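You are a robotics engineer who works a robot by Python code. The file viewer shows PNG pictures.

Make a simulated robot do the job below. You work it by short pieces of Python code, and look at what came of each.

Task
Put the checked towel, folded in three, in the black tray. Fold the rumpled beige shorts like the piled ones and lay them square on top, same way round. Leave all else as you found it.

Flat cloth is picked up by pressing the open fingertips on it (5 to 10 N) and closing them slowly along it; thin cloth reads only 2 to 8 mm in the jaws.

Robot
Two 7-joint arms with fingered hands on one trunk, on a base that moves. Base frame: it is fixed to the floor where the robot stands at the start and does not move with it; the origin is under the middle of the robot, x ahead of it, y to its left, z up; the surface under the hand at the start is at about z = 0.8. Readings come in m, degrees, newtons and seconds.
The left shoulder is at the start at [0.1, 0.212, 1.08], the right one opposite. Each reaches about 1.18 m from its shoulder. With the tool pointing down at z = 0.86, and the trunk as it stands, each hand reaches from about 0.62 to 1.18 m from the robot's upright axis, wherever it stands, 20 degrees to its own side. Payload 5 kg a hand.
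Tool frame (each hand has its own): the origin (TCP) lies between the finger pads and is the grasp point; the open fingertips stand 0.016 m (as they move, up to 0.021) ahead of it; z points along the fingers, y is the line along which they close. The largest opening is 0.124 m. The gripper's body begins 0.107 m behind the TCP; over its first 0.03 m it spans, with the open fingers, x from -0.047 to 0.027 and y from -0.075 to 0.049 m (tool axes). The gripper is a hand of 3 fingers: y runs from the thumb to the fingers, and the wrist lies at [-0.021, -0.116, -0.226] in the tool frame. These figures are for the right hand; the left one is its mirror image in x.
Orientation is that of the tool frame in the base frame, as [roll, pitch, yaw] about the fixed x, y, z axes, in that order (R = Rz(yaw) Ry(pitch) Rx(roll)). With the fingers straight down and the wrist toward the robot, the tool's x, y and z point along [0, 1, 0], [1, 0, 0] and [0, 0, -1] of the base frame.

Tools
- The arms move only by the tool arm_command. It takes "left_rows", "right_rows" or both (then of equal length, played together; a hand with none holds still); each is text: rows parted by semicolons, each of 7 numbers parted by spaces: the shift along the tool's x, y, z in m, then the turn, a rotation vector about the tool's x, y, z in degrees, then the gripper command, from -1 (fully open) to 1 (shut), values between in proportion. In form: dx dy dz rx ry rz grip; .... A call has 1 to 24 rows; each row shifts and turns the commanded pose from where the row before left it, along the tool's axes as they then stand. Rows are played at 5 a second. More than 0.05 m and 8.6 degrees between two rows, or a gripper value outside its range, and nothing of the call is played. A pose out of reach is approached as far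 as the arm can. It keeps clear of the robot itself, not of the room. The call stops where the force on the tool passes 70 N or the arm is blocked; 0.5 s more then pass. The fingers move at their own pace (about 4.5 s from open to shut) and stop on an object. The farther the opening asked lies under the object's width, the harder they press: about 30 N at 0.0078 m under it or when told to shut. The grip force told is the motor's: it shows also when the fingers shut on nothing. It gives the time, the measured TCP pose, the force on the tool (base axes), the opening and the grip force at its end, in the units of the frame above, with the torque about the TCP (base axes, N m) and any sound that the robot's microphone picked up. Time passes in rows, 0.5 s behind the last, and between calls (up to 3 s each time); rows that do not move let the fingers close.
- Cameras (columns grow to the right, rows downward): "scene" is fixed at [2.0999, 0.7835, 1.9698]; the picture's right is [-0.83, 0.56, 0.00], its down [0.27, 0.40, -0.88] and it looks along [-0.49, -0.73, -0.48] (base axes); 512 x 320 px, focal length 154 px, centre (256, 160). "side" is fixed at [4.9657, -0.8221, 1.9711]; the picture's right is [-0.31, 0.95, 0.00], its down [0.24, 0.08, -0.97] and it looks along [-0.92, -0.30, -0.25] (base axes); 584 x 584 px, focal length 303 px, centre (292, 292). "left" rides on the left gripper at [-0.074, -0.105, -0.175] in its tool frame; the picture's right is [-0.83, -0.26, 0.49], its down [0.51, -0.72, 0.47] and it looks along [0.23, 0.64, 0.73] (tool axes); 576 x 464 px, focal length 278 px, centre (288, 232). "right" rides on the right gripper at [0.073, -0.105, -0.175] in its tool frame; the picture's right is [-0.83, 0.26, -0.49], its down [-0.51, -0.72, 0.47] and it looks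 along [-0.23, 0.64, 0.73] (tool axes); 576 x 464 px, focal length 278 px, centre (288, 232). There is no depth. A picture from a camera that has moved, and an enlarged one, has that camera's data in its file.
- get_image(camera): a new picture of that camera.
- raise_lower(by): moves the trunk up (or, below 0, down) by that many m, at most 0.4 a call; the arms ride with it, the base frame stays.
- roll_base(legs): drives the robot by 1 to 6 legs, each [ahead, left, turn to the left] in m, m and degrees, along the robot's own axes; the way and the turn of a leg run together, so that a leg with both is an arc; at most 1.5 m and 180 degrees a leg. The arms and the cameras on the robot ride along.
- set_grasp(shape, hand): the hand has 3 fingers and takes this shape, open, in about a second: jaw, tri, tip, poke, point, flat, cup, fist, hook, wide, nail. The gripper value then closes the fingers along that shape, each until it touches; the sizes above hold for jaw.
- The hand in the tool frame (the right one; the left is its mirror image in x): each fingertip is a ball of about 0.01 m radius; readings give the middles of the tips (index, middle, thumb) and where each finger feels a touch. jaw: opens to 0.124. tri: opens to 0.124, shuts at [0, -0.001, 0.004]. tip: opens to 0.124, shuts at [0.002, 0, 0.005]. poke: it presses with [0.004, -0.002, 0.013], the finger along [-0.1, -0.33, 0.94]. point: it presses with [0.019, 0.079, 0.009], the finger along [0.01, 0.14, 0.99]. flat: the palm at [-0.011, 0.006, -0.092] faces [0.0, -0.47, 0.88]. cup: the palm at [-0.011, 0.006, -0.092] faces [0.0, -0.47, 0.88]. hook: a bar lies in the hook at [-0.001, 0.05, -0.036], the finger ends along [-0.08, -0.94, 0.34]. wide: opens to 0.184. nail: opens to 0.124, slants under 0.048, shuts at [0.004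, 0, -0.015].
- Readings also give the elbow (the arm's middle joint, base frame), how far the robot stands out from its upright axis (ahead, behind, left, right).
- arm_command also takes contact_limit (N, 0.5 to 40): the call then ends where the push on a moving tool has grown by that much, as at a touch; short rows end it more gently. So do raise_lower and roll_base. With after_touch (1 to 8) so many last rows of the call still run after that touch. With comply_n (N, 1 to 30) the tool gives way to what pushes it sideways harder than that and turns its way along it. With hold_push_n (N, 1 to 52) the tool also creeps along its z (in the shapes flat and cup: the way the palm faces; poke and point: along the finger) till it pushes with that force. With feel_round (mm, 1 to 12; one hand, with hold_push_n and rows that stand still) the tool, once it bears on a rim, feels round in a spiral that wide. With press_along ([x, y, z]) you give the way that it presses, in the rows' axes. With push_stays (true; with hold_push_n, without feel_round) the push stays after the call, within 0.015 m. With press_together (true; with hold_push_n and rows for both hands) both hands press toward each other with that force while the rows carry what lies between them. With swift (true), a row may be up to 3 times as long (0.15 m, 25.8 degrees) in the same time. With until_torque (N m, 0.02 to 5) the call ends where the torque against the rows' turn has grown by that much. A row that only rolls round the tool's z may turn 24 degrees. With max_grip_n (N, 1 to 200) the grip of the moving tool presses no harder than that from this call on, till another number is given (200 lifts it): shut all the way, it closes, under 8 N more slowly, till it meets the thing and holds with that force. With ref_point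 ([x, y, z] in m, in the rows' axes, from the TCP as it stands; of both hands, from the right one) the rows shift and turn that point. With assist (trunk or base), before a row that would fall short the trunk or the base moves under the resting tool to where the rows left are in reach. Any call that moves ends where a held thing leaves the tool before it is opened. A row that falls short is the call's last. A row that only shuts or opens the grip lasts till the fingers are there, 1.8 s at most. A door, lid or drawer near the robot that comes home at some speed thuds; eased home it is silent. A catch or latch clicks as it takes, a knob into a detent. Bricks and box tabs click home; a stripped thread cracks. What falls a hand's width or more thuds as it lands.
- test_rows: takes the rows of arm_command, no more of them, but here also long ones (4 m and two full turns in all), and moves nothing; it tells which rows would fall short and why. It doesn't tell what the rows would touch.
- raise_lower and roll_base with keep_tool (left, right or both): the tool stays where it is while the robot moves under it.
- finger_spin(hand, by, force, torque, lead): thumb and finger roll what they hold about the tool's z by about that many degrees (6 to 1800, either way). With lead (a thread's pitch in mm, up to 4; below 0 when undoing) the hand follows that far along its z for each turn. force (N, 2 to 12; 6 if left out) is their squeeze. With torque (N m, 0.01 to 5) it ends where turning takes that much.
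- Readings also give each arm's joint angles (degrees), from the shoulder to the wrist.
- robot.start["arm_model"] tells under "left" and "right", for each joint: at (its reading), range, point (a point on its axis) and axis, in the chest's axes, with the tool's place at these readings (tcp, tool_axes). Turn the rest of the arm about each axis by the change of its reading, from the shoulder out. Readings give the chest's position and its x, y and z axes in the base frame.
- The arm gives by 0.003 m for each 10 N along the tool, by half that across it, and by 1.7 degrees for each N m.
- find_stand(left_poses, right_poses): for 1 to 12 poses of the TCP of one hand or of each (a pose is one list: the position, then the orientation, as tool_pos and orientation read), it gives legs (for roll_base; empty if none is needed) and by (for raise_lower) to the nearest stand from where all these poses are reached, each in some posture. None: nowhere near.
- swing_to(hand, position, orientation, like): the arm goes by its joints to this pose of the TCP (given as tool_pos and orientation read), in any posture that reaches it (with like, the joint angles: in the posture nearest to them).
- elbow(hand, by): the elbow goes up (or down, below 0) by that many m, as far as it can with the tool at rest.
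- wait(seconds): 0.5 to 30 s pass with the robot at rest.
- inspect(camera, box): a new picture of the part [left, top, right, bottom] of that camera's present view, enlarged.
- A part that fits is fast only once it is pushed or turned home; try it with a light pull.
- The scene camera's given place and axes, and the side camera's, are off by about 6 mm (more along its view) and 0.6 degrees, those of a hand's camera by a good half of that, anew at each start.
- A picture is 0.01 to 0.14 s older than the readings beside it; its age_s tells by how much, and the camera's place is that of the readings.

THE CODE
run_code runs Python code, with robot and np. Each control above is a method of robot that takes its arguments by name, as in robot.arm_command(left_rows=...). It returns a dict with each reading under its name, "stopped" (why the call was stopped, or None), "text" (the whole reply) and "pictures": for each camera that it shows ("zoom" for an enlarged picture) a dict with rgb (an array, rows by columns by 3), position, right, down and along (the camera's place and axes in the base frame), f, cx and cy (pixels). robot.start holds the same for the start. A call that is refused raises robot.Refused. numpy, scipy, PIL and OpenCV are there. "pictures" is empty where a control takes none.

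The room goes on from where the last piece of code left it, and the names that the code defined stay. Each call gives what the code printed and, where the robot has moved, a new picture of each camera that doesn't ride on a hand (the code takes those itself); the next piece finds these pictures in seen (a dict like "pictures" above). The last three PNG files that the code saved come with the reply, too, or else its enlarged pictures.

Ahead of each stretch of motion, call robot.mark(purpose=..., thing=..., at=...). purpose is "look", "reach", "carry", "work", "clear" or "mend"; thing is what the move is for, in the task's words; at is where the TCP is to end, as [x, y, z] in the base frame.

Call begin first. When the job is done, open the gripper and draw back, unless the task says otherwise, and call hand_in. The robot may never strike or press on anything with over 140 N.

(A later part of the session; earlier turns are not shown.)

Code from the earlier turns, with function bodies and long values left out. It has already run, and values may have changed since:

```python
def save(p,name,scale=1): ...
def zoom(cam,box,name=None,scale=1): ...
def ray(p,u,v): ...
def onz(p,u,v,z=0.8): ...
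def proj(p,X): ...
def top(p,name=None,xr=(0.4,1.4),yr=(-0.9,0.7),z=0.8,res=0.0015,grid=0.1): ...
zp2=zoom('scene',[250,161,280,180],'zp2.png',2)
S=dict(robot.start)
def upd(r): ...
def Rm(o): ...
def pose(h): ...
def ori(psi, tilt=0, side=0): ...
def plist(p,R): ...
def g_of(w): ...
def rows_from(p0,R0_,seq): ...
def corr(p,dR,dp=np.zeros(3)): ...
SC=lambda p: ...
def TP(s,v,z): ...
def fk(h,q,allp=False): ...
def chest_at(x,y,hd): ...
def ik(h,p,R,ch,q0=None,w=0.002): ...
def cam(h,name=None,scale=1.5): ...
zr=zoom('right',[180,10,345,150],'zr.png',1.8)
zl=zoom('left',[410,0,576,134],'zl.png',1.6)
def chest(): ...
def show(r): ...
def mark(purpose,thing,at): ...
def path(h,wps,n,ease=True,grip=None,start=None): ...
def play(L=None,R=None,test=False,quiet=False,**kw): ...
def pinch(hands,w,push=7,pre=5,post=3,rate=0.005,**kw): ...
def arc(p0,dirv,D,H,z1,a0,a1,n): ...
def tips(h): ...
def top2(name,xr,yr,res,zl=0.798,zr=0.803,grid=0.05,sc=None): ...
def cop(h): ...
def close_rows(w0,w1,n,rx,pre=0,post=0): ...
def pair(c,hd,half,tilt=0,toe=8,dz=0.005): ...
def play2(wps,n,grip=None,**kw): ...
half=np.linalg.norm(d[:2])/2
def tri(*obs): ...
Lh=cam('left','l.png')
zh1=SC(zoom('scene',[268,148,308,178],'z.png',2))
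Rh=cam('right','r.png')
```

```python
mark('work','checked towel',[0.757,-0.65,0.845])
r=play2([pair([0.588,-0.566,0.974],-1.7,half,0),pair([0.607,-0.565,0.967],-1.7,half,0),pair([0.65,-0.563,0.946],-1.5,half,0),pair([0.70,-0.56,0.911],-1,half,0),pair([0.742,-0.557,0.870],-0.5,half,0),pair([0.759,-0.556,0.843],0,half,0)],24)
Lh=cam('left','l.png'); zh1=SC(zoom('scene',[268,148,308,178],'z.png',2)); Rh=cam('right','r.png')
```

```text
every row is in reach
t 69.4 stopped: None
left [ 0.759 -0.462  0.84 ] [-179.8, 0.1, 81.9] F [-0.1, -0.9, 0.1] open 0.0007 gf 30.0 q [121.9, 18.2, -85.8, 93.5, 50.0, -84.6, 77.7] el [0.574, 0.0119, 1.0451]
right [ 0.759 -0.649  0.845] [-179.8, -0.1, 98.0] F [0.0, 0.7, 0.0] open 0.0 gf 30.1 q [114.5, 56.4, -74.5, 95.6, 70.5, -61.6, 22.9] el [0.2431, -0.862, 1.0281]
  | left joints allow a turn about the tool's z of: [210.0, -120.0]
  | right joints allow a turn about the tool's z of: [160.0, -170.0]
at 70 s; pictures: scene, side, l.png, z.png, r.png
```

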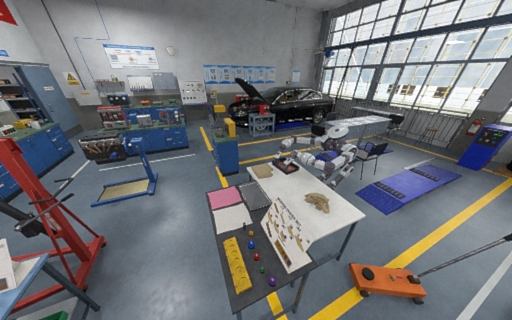

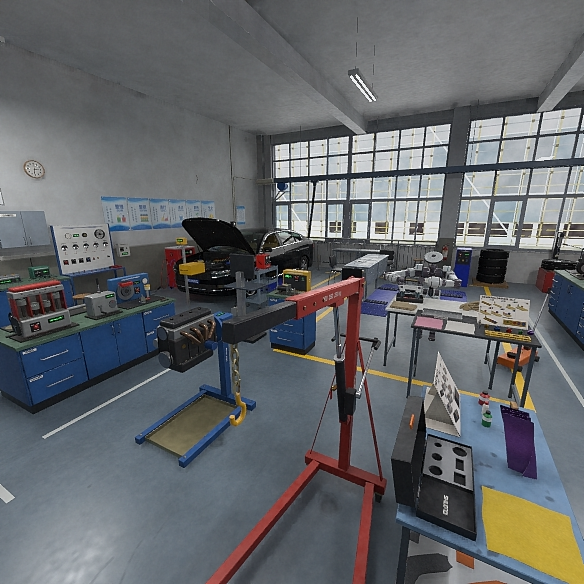

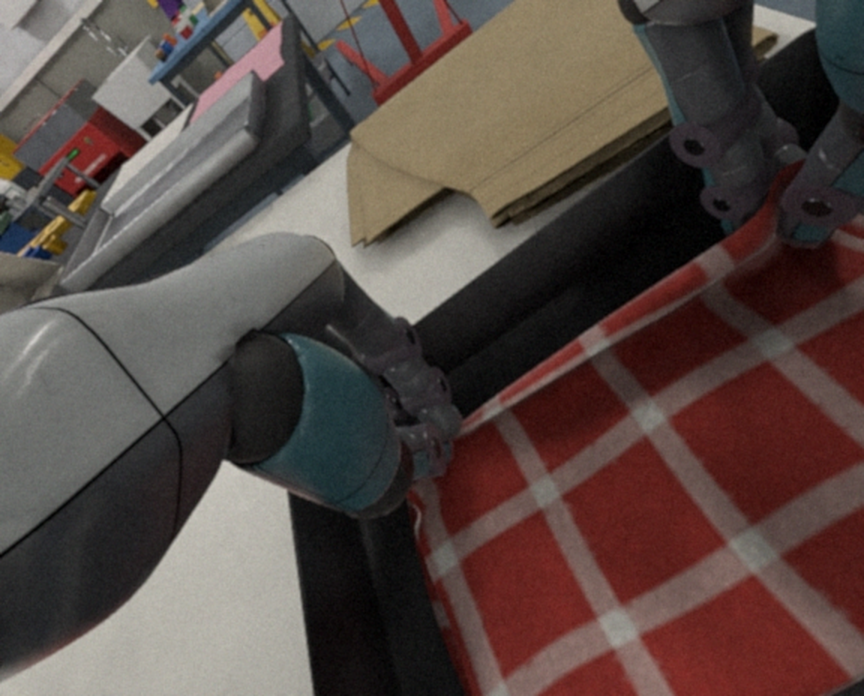

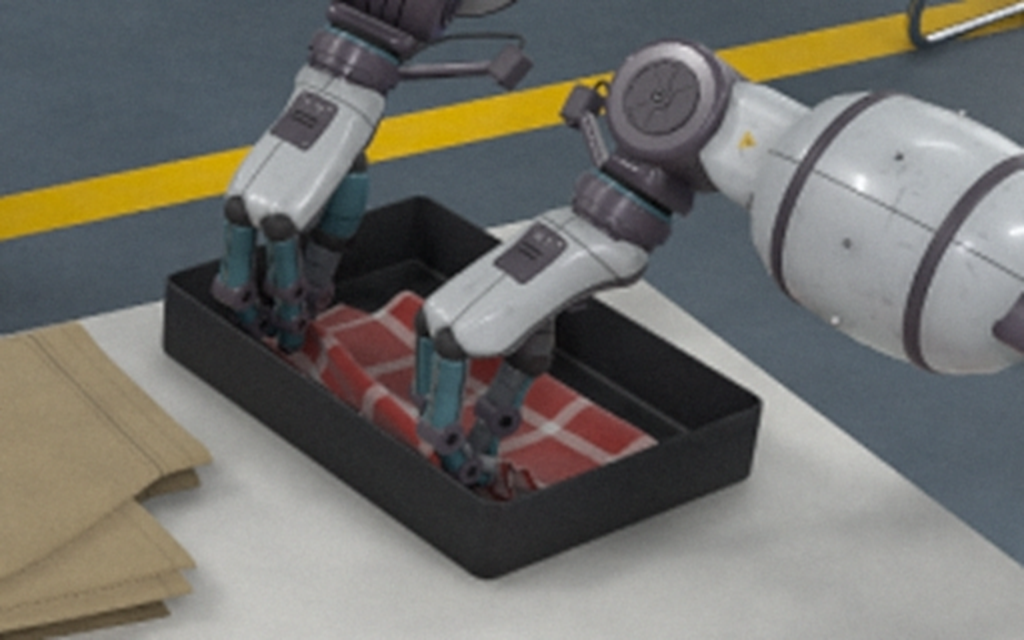

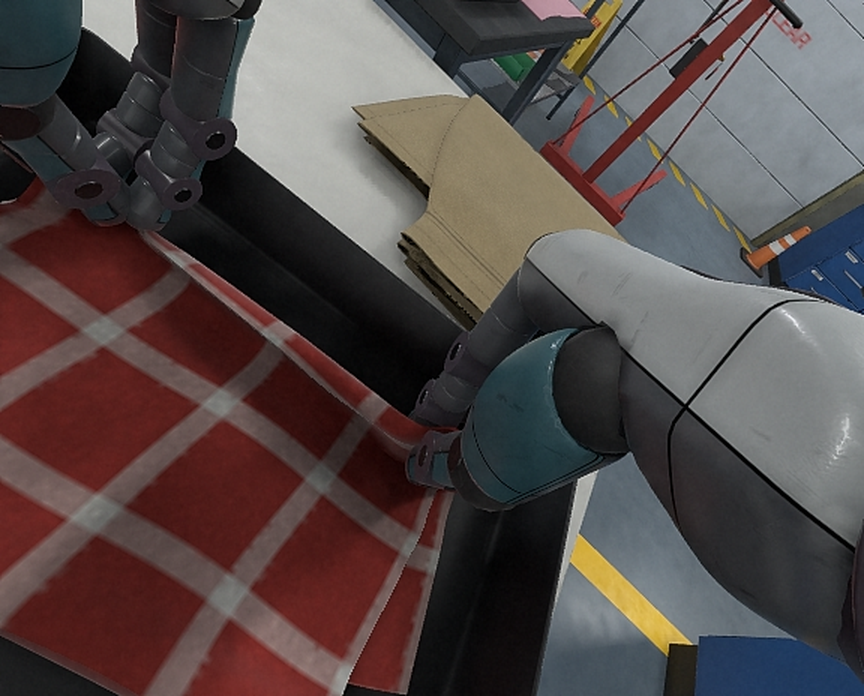

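```python
zpr=zoom('right',[225,55,420,225],'zpr.png',1.8); zpl=zoom('left',[220,0,520,175],'zpl.png',2)
mark('clear','checked towel',[0.74,-0.65,0.96])
Ls=[];Rs=[]
prof=[(0.760,0.841,0.005),(0.762,0.841,0.011),(0.764,0.842,0.016),(0.765,0.844,0.022),(0.766,0.848,0.027),(0.768,0.855,0.03),(0.772,0.866,0.03),(0.775,0.882,0.032),(0.772,0.905,0.036),(0.762,0.93,0.04),(0.748,0.95,0.045),(0.735,0.96,0.05)]
for x,z,w in prof:
    a,b=pair([x,-0.556,z],0,half,0); Ls.append((*a,g_of(w))); Rs.append((*b,g_of(w)))
r=play(Ls,Rs)
zh1=SC(zoom('scene',[268,148,308,178],'z.png',2))
```

```text
t 72.5 stopped: None
left [ 0.735 -0.462  0.957] [179.6, -0.2, 82.0] F [0.2, 0.1, -0.2] open 0.0462 gf 0.0 q [129.4, 17.9, -81.5, 95.8, 57.0, -91.6, 76.8] el [0.5748, 0.0101, 1.11]
right [ 0.735 -0.65   0.963] [179.7, 0.1, 98.0] F [-0.3, -0.6, -0.1] open 0.049 gf 0.0 q [122.6, 58.0, -71.8, 98.2, 76.1, -70.4, 22.5] el [0.2351, -0.8689, 1.0729]
  | left joints allow a turn about the tool's z of: [210.0, -130.0]
  | right joints allow a turn about the tool's z of: [170.0, -170.0]
at 72 s; pictures: scene, side, zpr.png, zpl.png, z.png
```

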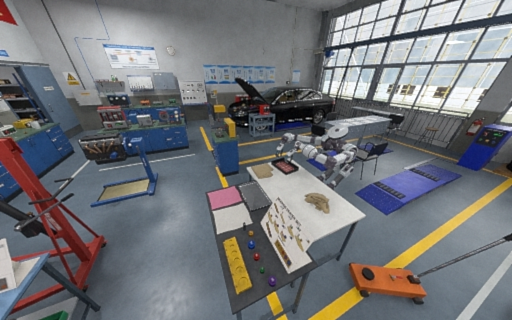

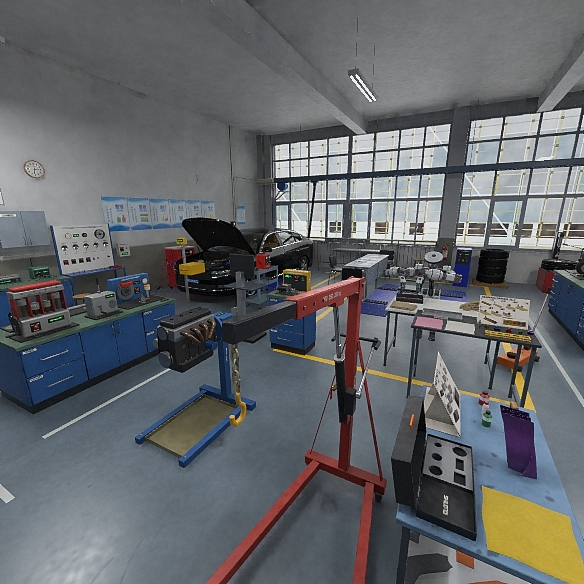

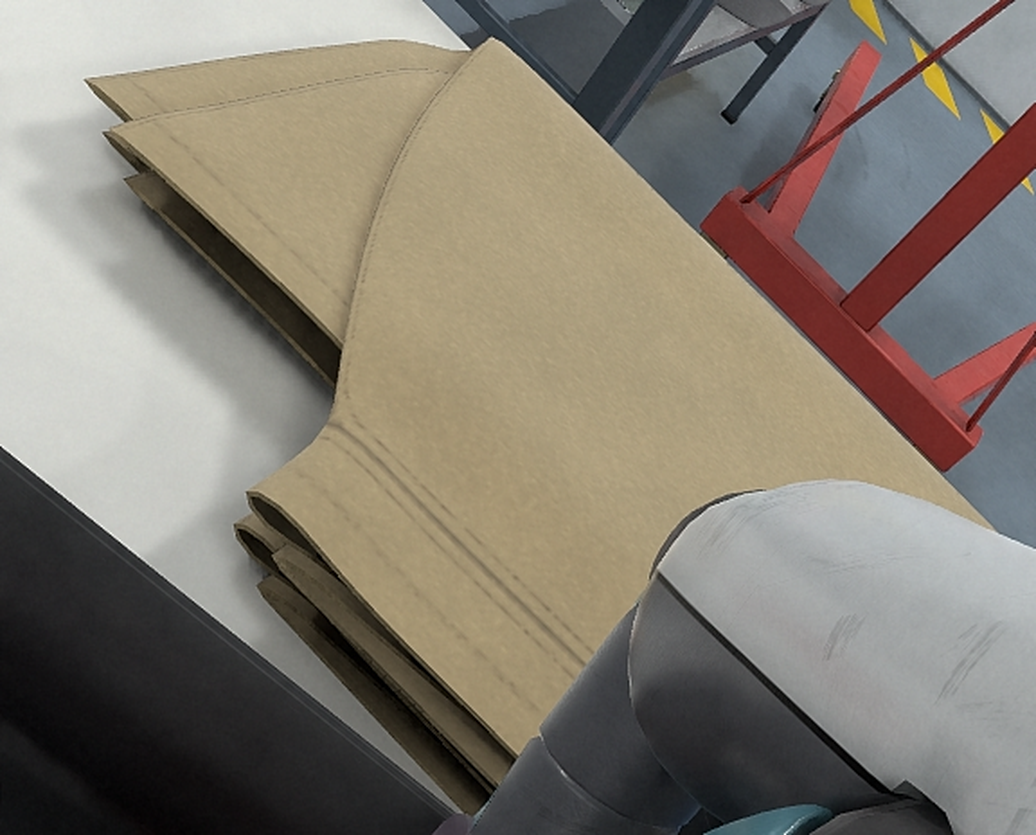

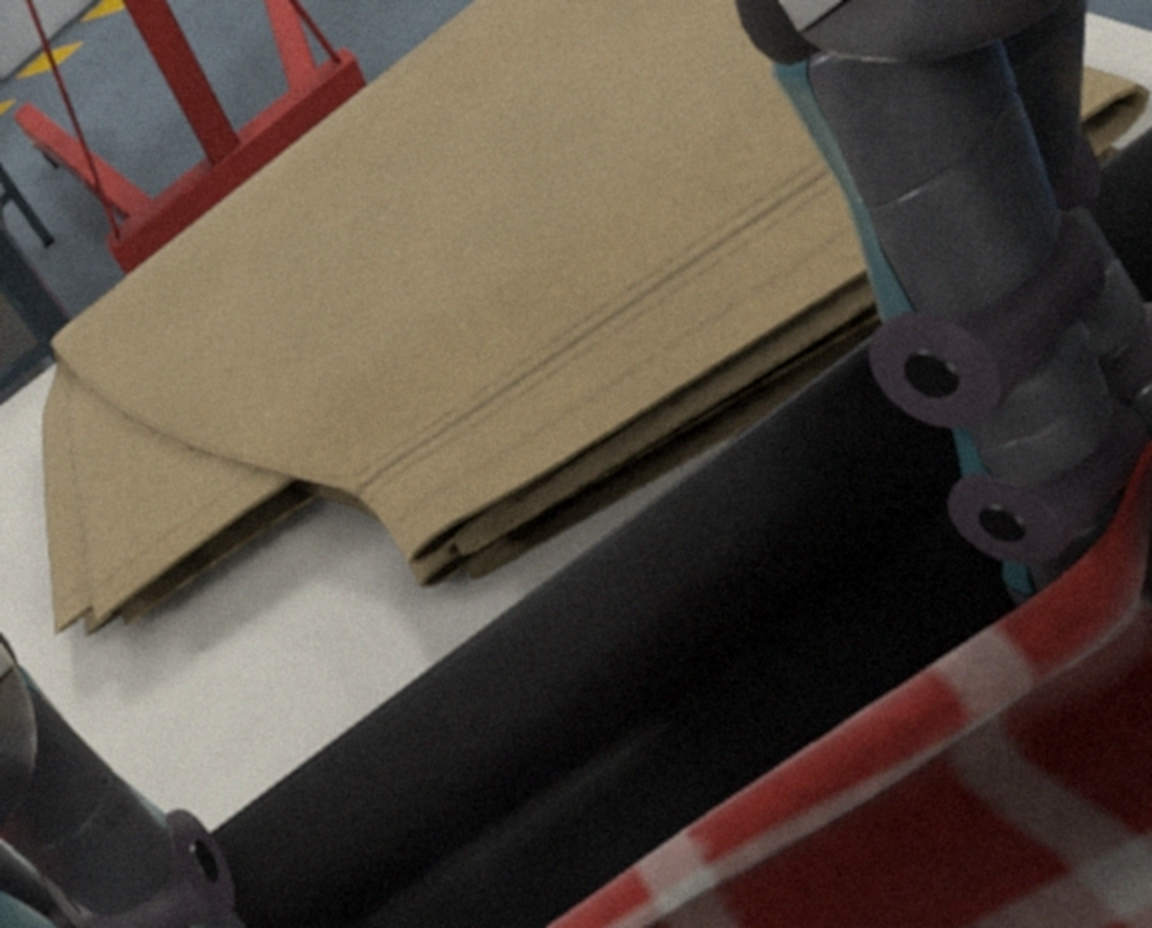

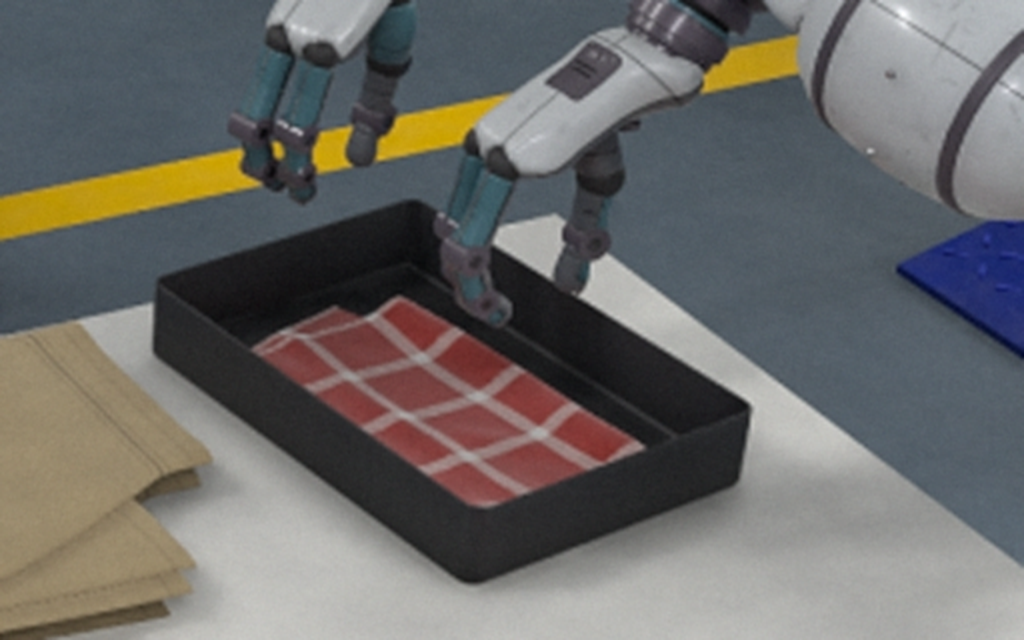

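```python
Lt,Rt=top2('cmp.png',(0.55,0.87),(-0.76,-0.36),0.0006,zl=0.81,zr=0.815)
save(Lt,'l.png',1.5); save(Rt,'r.png',1.5)
```

```text
at 72 s; pictures: cmp.png, l.png, r.png
```

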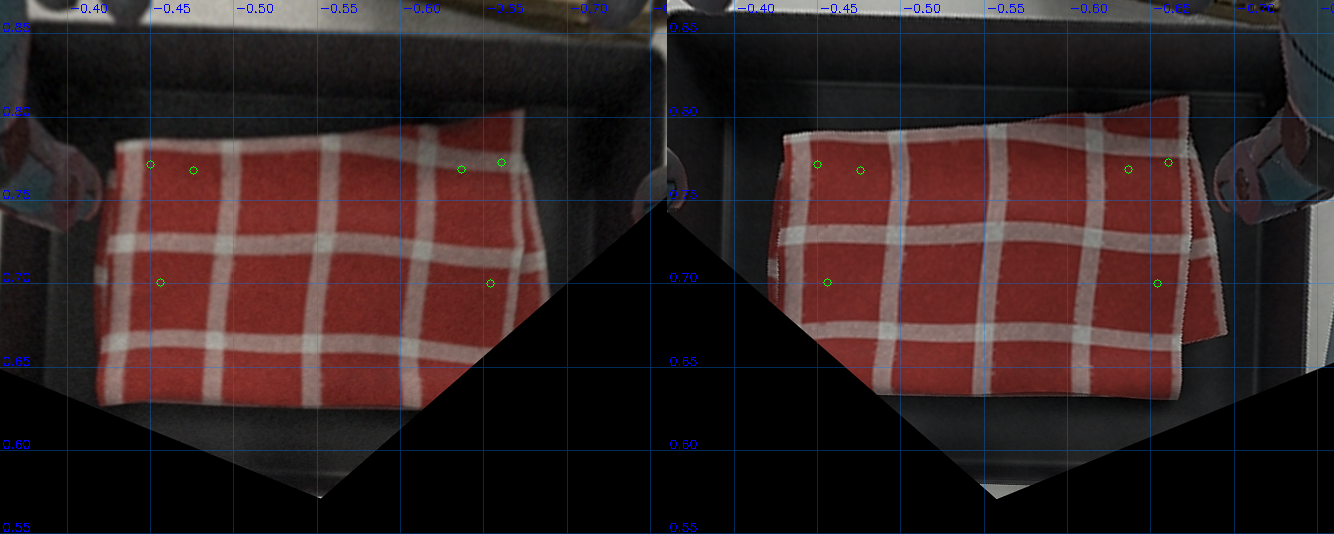

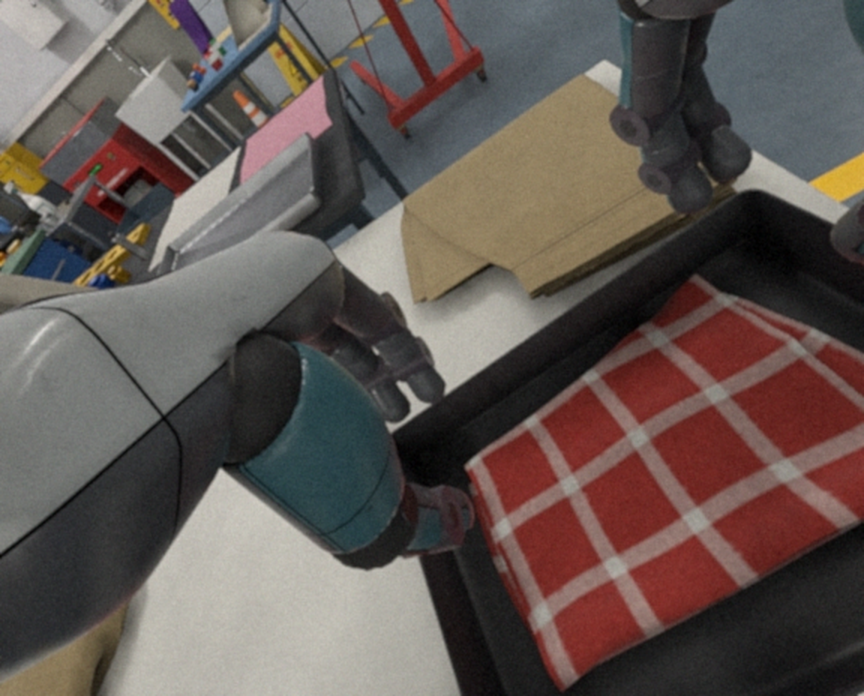

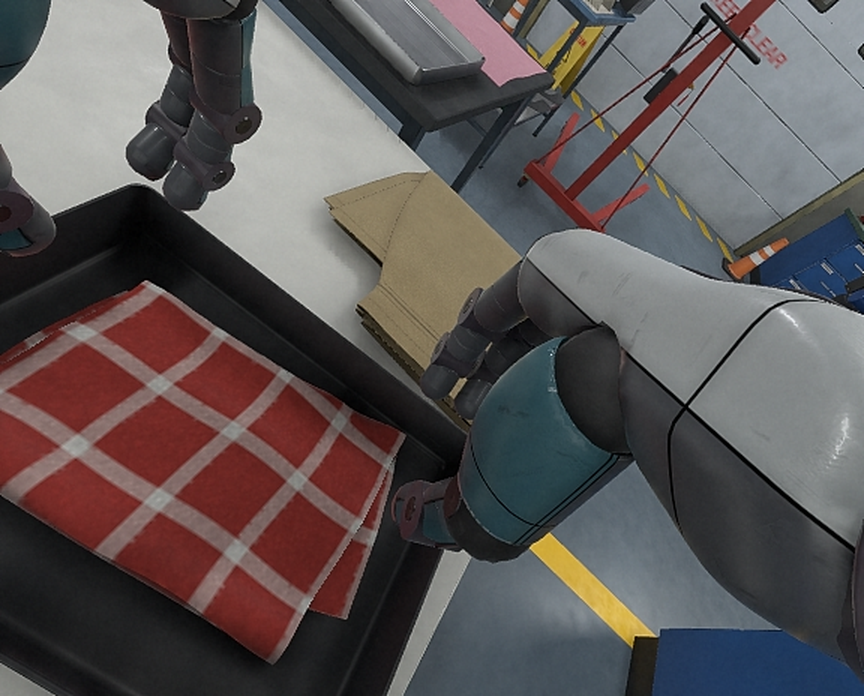

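```python
def o_(p,s,u,v): return (p,u/s,v/s)
zp2c=SC(zp2)
pts={'waistL':[o_(zr,1.8,300,466),o_(zpr,1.8,247,493),o_(zpl,2,412,555),o_(zp2c,2,798,293)],
'farL':[o_(zr,1.8,373,62),o_(zpr,1.8,492,39),o_(zpl,2,52,345),o_(zl,1.6,92,358),o_(zp2c,2,330,530)],
'farR':[o_(zr,1.8,915,478),o_(zp2c,2,73,198)],
'waistR':[o_(zr,1.8,803,812),o_(zpl,2,1147,92),o_(zp2c,2,597,83)],
'legB':[o_(zr,1.8,75,162),o_(zpr,1.8,86,80),o_(zpl,2,57,631),o_(zl,1.6,350,657),o_(zp2c,2,768,488)],
'legA':[o_(zr,1.8,110,200),o_(zpr,1.8,105,130),o_(zpl,2,92,615),o_(zl,1.6,452,632),o_(zp2c,2,773,450)]}
PILE={}
for k,o in pts.items():
    X,e=tri(*o); PILE[k]=X; print(k,X,round(e,4), 'hand only',tri(*o[:-1]) if len(o)>2 else '')
top(zp2c,'t1.png',xr=(0.8,1.22),yr=(-0.87,-0.42),z=0.835,res=0.0005,grid=0.05);
zhs=SC(zoom('scene',[300,189,336,216],'zh.png',2))
zss=zoom('side',[455,305,490,340],'zs.png',1.5)
```

```text
waistL [ 0.887 -0.566  0.826] 0.0046 hand only (array([ 0.877, -0.565,  0.833]), np.float64(0.003664658437755965))
farL [ 1.159 -0.525  0.83 ] 0.006 hand only (array([ 1.153, -0.524,  0.832]), np.float64(0.006293133712018914))
farR [ 1.117 -0.789  0.837] 0.0025 hand only 
waistR [ 0.851 -0.753  0.828] 0.0057 hand only (array([ 0.843, -0.748,  0.833]), np.float64(0.004579928848604493))
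legB [ 0.986 -0.464  0.82 ] 0.0044 hand only (array([ 0.984, -0.463,  0.82 ]), np.float64(0.004544578341458556))
legA [ 0.969 -0.48   0.823] 0.0042 hand only (array([ 0.965, -0.479,  0.825]), np.float64(0.0031160197849907523))
at 72 s; pictures: t1.png, zh.png, zs.png
```

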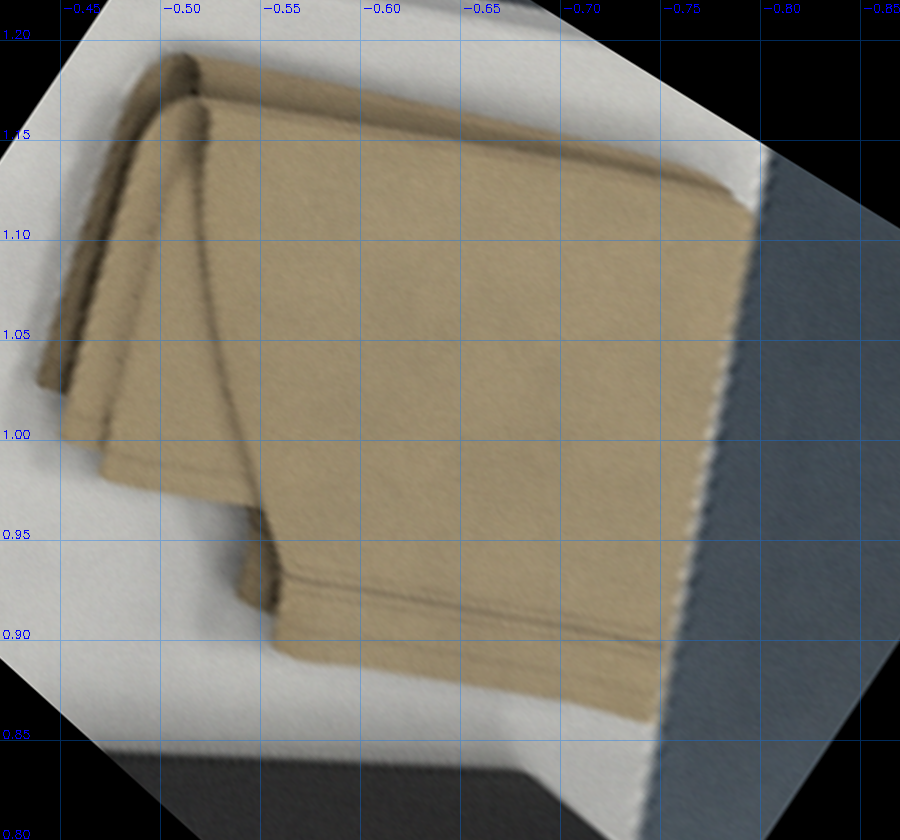

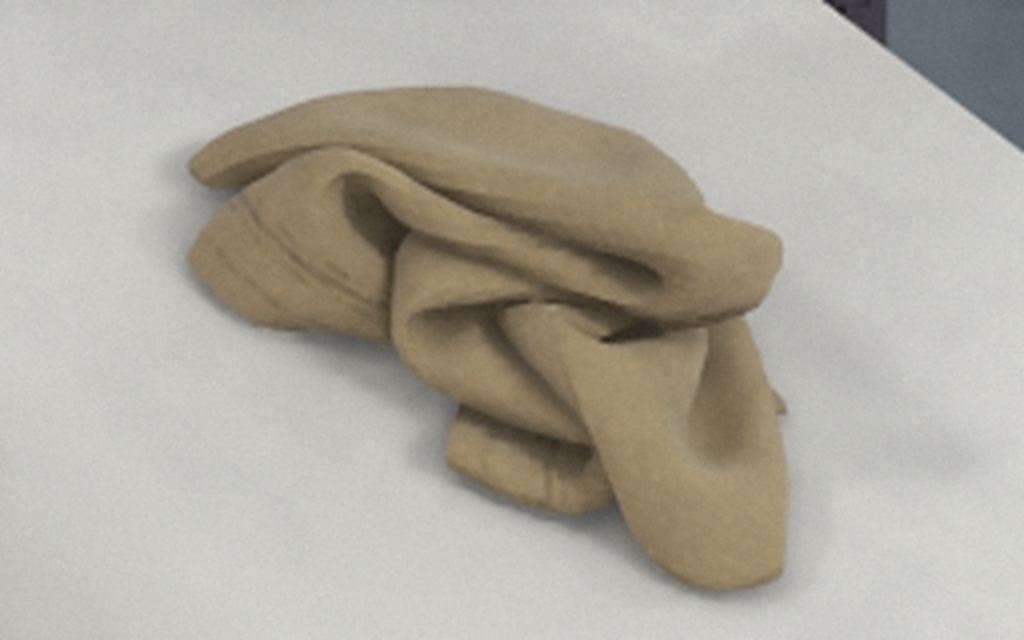

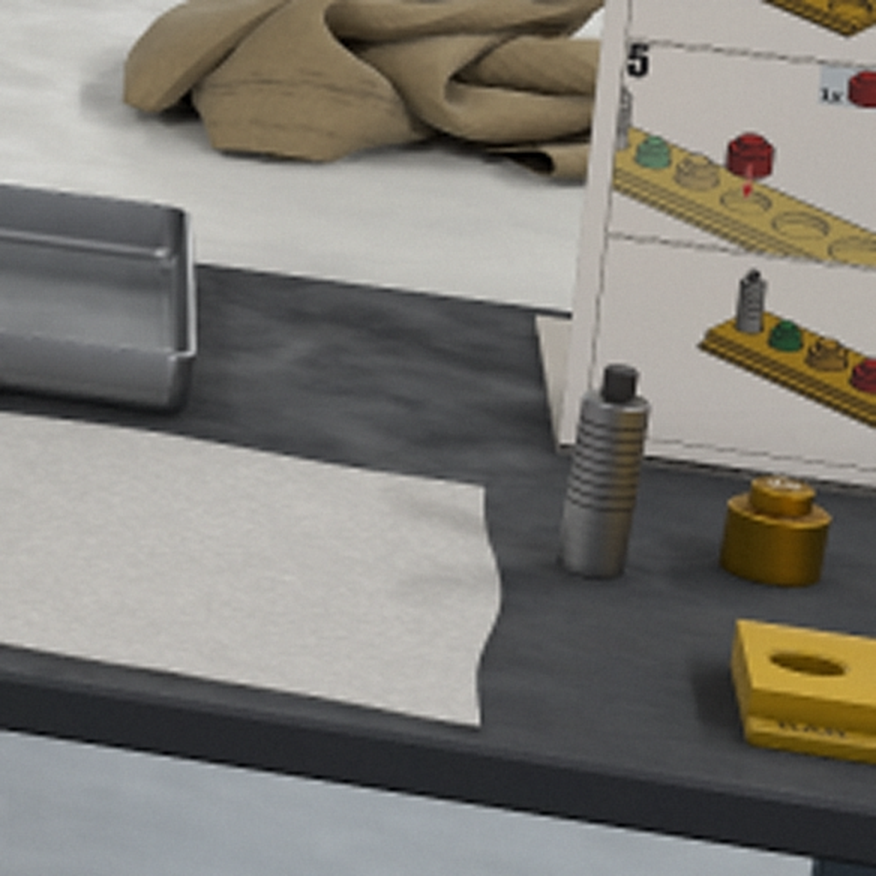

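```python
sc=SC(robot.get_image(camera='scene')['pictures']['scene'])
for uv in((352,268),(362,294),(420,300),(415,277),(400,268)): print(uv,onz(sc,*uv,0.1))
zj=zoom('scene',[330,190,512,320],'zj.png',2)
zk=zoom('side',[470,270,584,390],'zk.png',1.5)
O=np.array([0.419,-0.729,0]); TH=-10.8
Ut=np.array([np.cos(np.radians(TH)),np.sin(np.radians(TH)),0]); Vt=np.array([-Ut[1],Ut[0],0])
def W(a,b,z): return O+Ut*a+Vt*b+np.array([0,0,z])
def AB(p): d=np.array(p)-O; return np.array([d@Ut,d@Vt,p[2]])
for k,v in PILE.items(): print(k,AB(v))
print(AB([-0.038,-0.2135,0]))
for uv in((188,258),(265,327),(447,463),(575,512),(720,588),(788,410),(190,168)): print(uv,onz(zhs,uv[0]/2,uv[1]/2,0.805),AB(onz(zhs,uv[0]/2,uv[1]/2,0.805)))
```

```text
(352, 268) [0.708 0.624 0.1  ]
(362, 294) [0.861 0.799 0.1  ]
(420, 300) [0.453 1.13  0.1  ]
(415, 277) [0.243 1.043 0.1  ]
(400, 268) [0.267 0.922 0.1  ]
waistL [0.43  0.248 0.826]
farL [0.689 0.339 0.83 ]
farR [0.697 0.072 0.837]
waistR [0.429 0.057 0.828]
legB [0.507 0.367 0.82 ]
legA [0.493 0.348 0.823]
[-0.546  0.421  0.   ]
(188, 258) [0.984 0.054 0.805] [0.408 0.875 0.805]
(265, 327) [0.989 0.101 0.805] [0.405 0.923 0.805]
(447, 463) [0.989 0.197 0.805] [0.387 1.016 0.805]
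(575, 512) [0.968 0.244 0.805] [0.357 1.058 0.805]
(720, 588) [0.953 0.301 0.805] [0.332 1.112 0.805]
(788, 410) [0.843 0.259 0.805] [0.231 1.05  0.805]
(190, 168) [0.937 0.015 0.805] [0.369 0.827 0.805]
at 72 s; pictures: zj.png, zk.png
```

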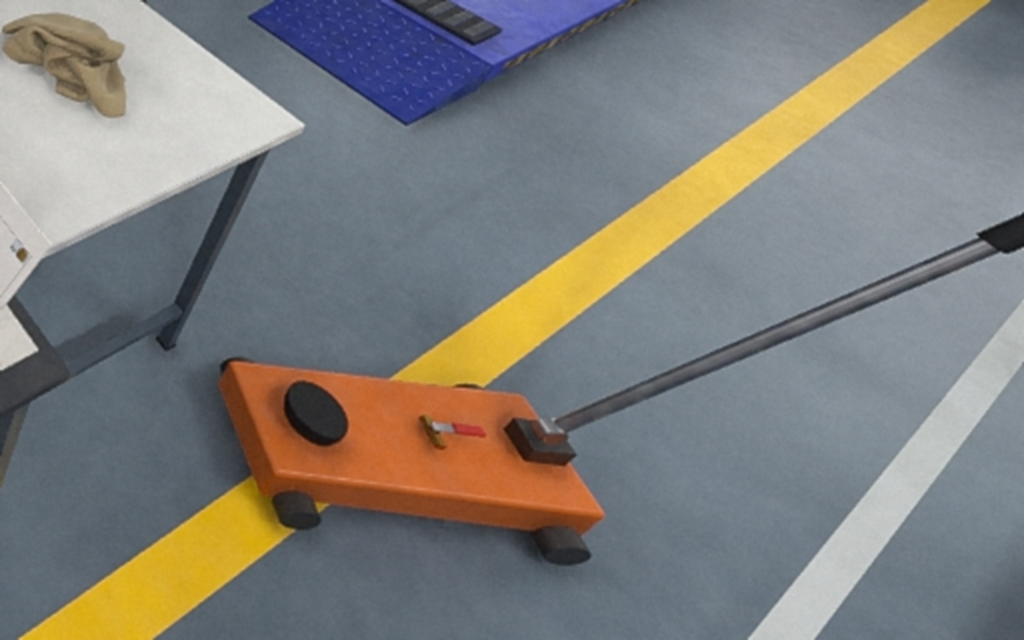

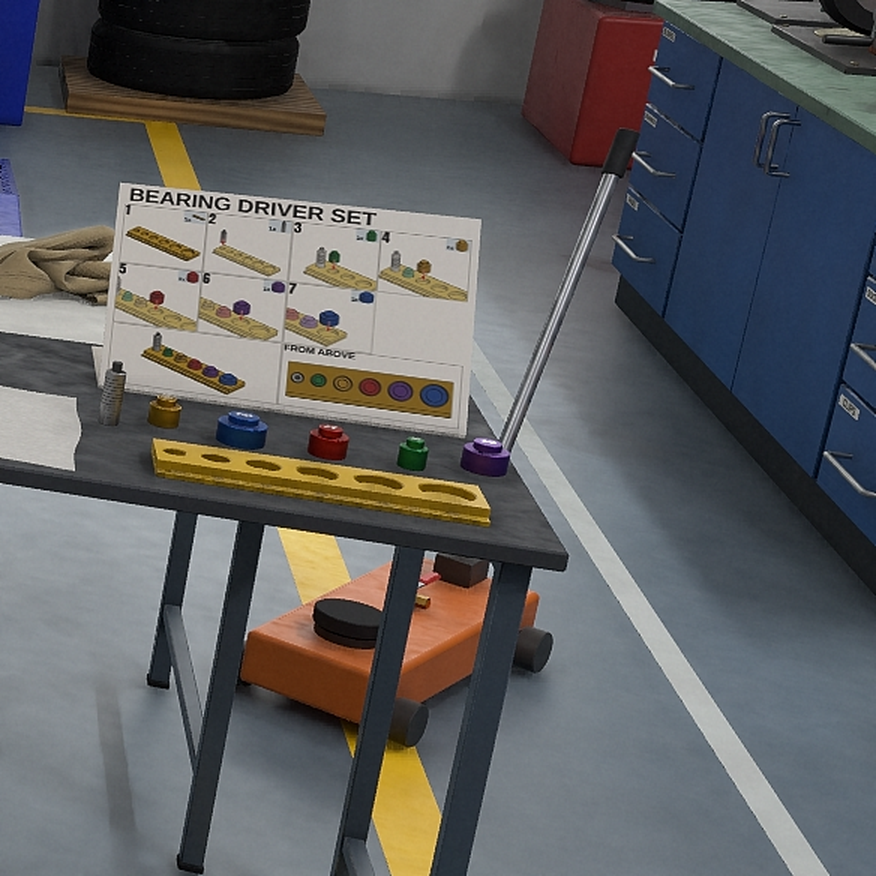

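```python
mark('reach','beige shorts',W(0.38,0.88,1.0))
r=upd(robot.roll_base(legs=[[0.02,0.46,-0.6]])); show(r); print(S['robot x, y, heading'],AB(list(S['robot x, y, heading'][:2])+[0]))
Ra=cam('right','r.png'); La=cam('left','l.png')
```

```text
t 77.4 stopped: None
left [ 0.835 -0.022  0.957] [179.7, -0.2, 81.3] F [-0.1, 0.1, 0.0] open 0.0466 gf 0.1 q [129.4, 17.8, -81.5, 95.7, 57.1, -91.7, 76.8] el [0.68, 0.4509, 1.1109]
right [ 0.833 -0.209  0.963] [179.8, 0.1, 97.3] F [-0.1, 0.2, -0.1] open 0.0496 gf 0.1 q [122.6, 58.0, -71.8, 98.2, 76.2, -70.5, 22.5] el [0.33, -0.422, 1.073]
[0.061, 0.2369, -10.6] [-0.533  0.882  0.   ]
at 77 s; pictures: scene, side, r.png, l.png
```

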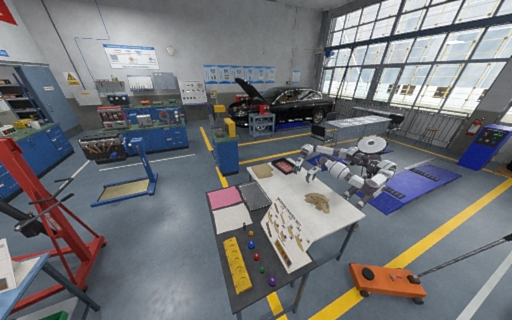

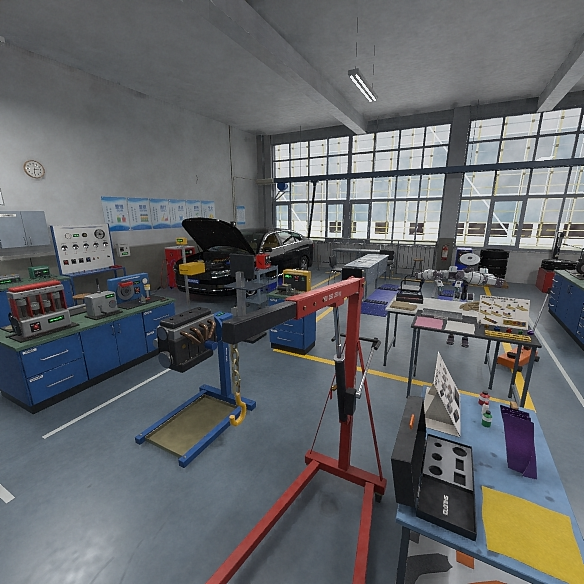

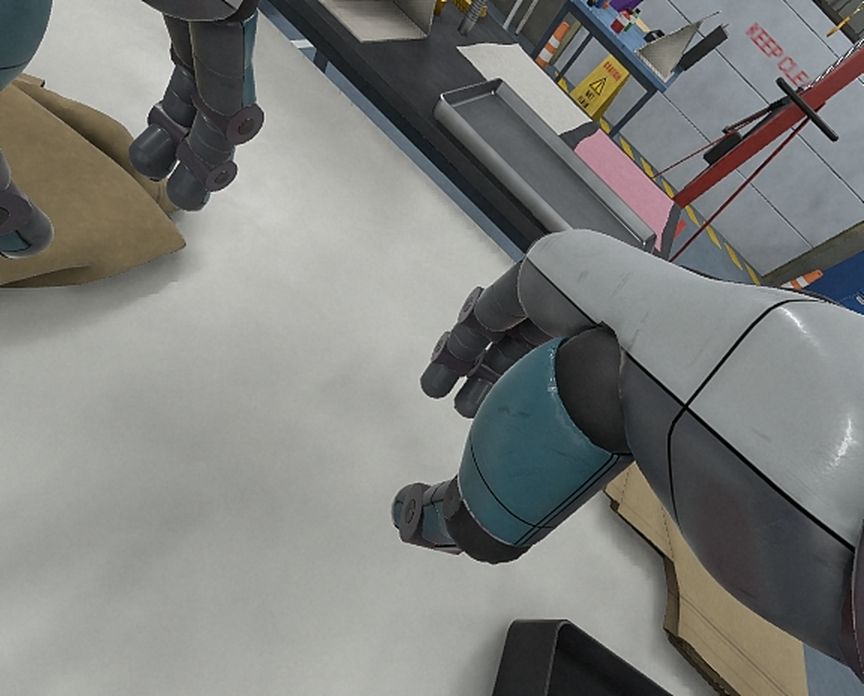

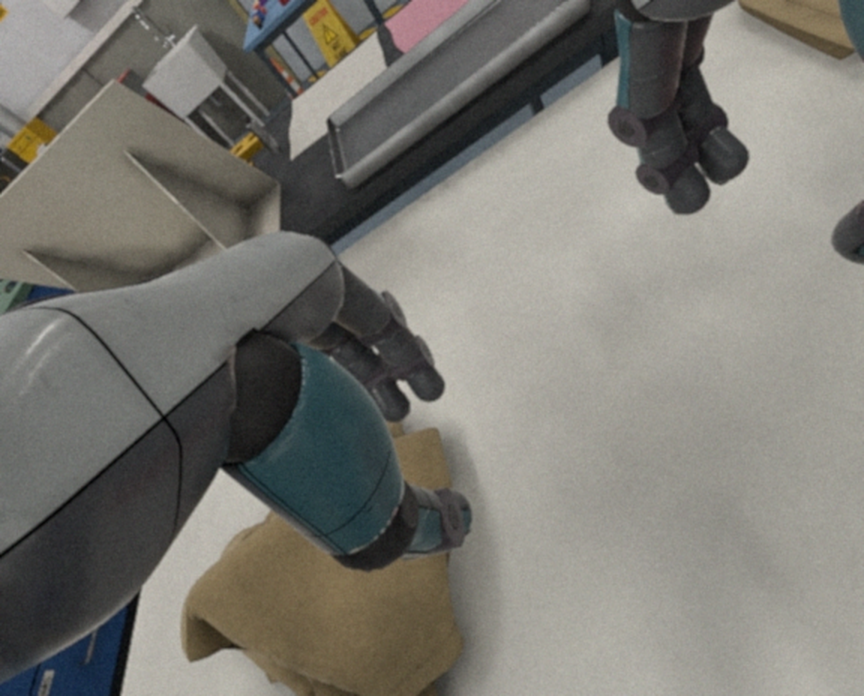

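```python
pl=W(0.43,1.09,0.97); pr=W(0.43,0.84,0.97)
Ls=path('left',[(W(0.37,0.95,0.99),ori(TH-10)),(pl,ori(TH-12))],14,grip=g_of(0.09))
Rs=path('right',[(W(0.37,0.72,0.98),ori(TH+14)),(pr,ori(TH+12))],14,grip=g_of(0.09))
t=play(Ls,Rs,test=True)
if 'short' not in t:
    r=play(Ls,Rs)
    Ra=cam('right','r.png'); La=cam('left','l.png')
```

```text
every row is in reach
t 80.7 stopped: None
left [1.046 0.261 0.97 ] [180.0, 0.1, 67.4] F [0.2, -0.1, 0.0] open 0.0911 gf 0.0 q [126.5, 39.3, -75.6, 77.9, 70.6, -70.8, 27.1] el [0.6391, 0.6251, 1.0901]
right [0.999 0.016 0.97 ] [-179.6, 0.0, 91.5] F [0.0, -0.1, 0.0] open 0.0877 gf 0.0 q [126.7, 26.2, -75.8, 75.9, 64.7, -74.5, 37.5] el [0.527, -0.2481, 1.092]
  | left joints allow a turn about the tool's z of: [90.0, -130.0]
  | right joints allow a turn about the tool's z of: [110.0, -90.0]
at 81 s; pictures: scene, side, r.png, l.png
```

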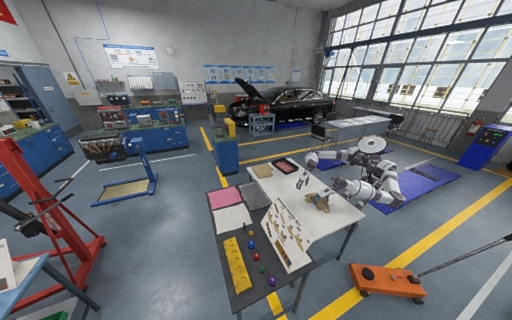

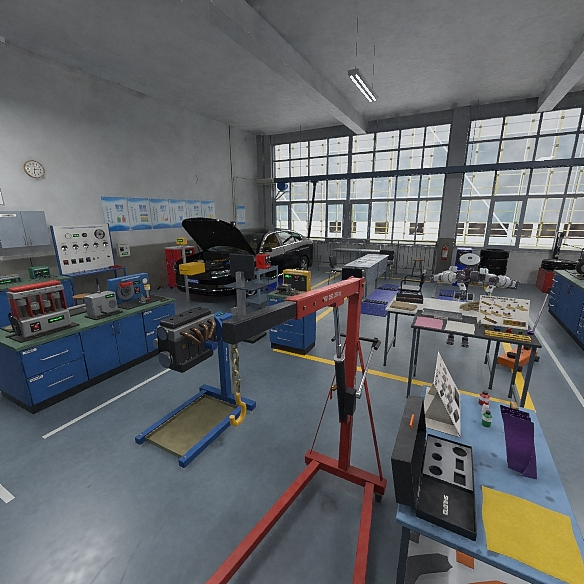

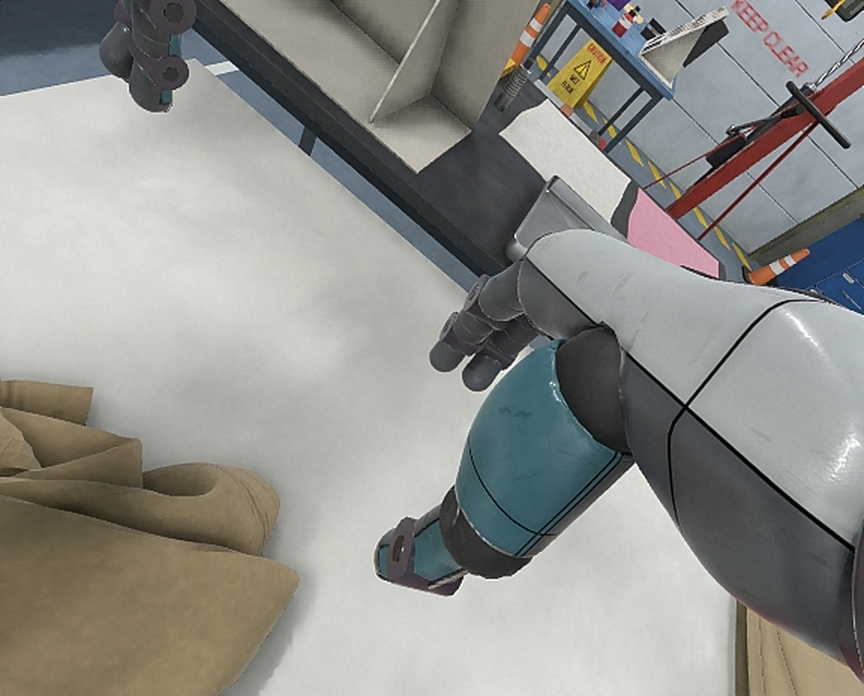

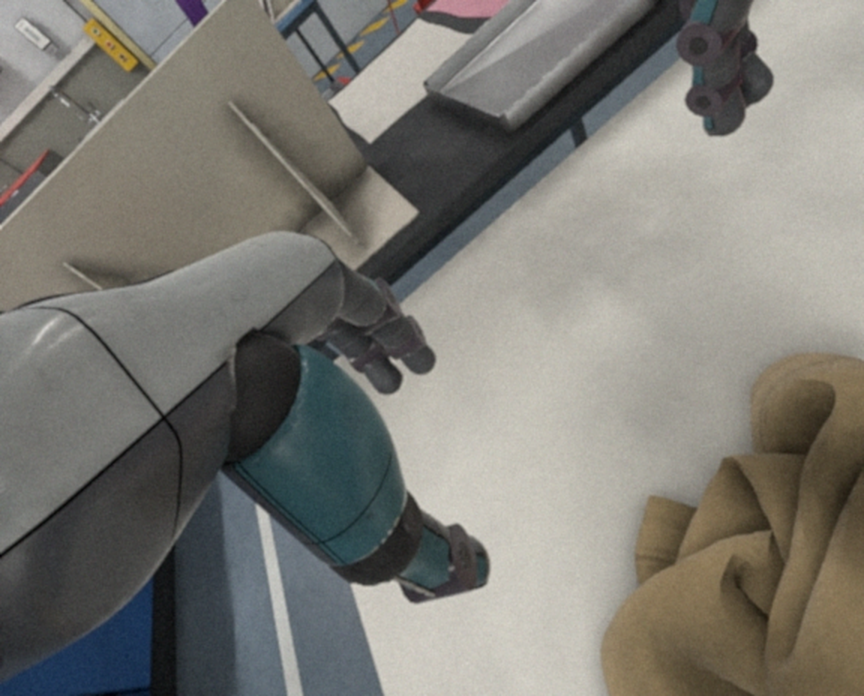

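```python
za=zoom('right',[0,235,215,410],'a.png',1.8); zb=zoom('left',[390,220,576,420],'b.png',1.8)
zc=SC(zoom('scene',[304,193,328,211],'c.png',2))
```

```text
at 81 s; pictures: a.png, b.png, c.png
```

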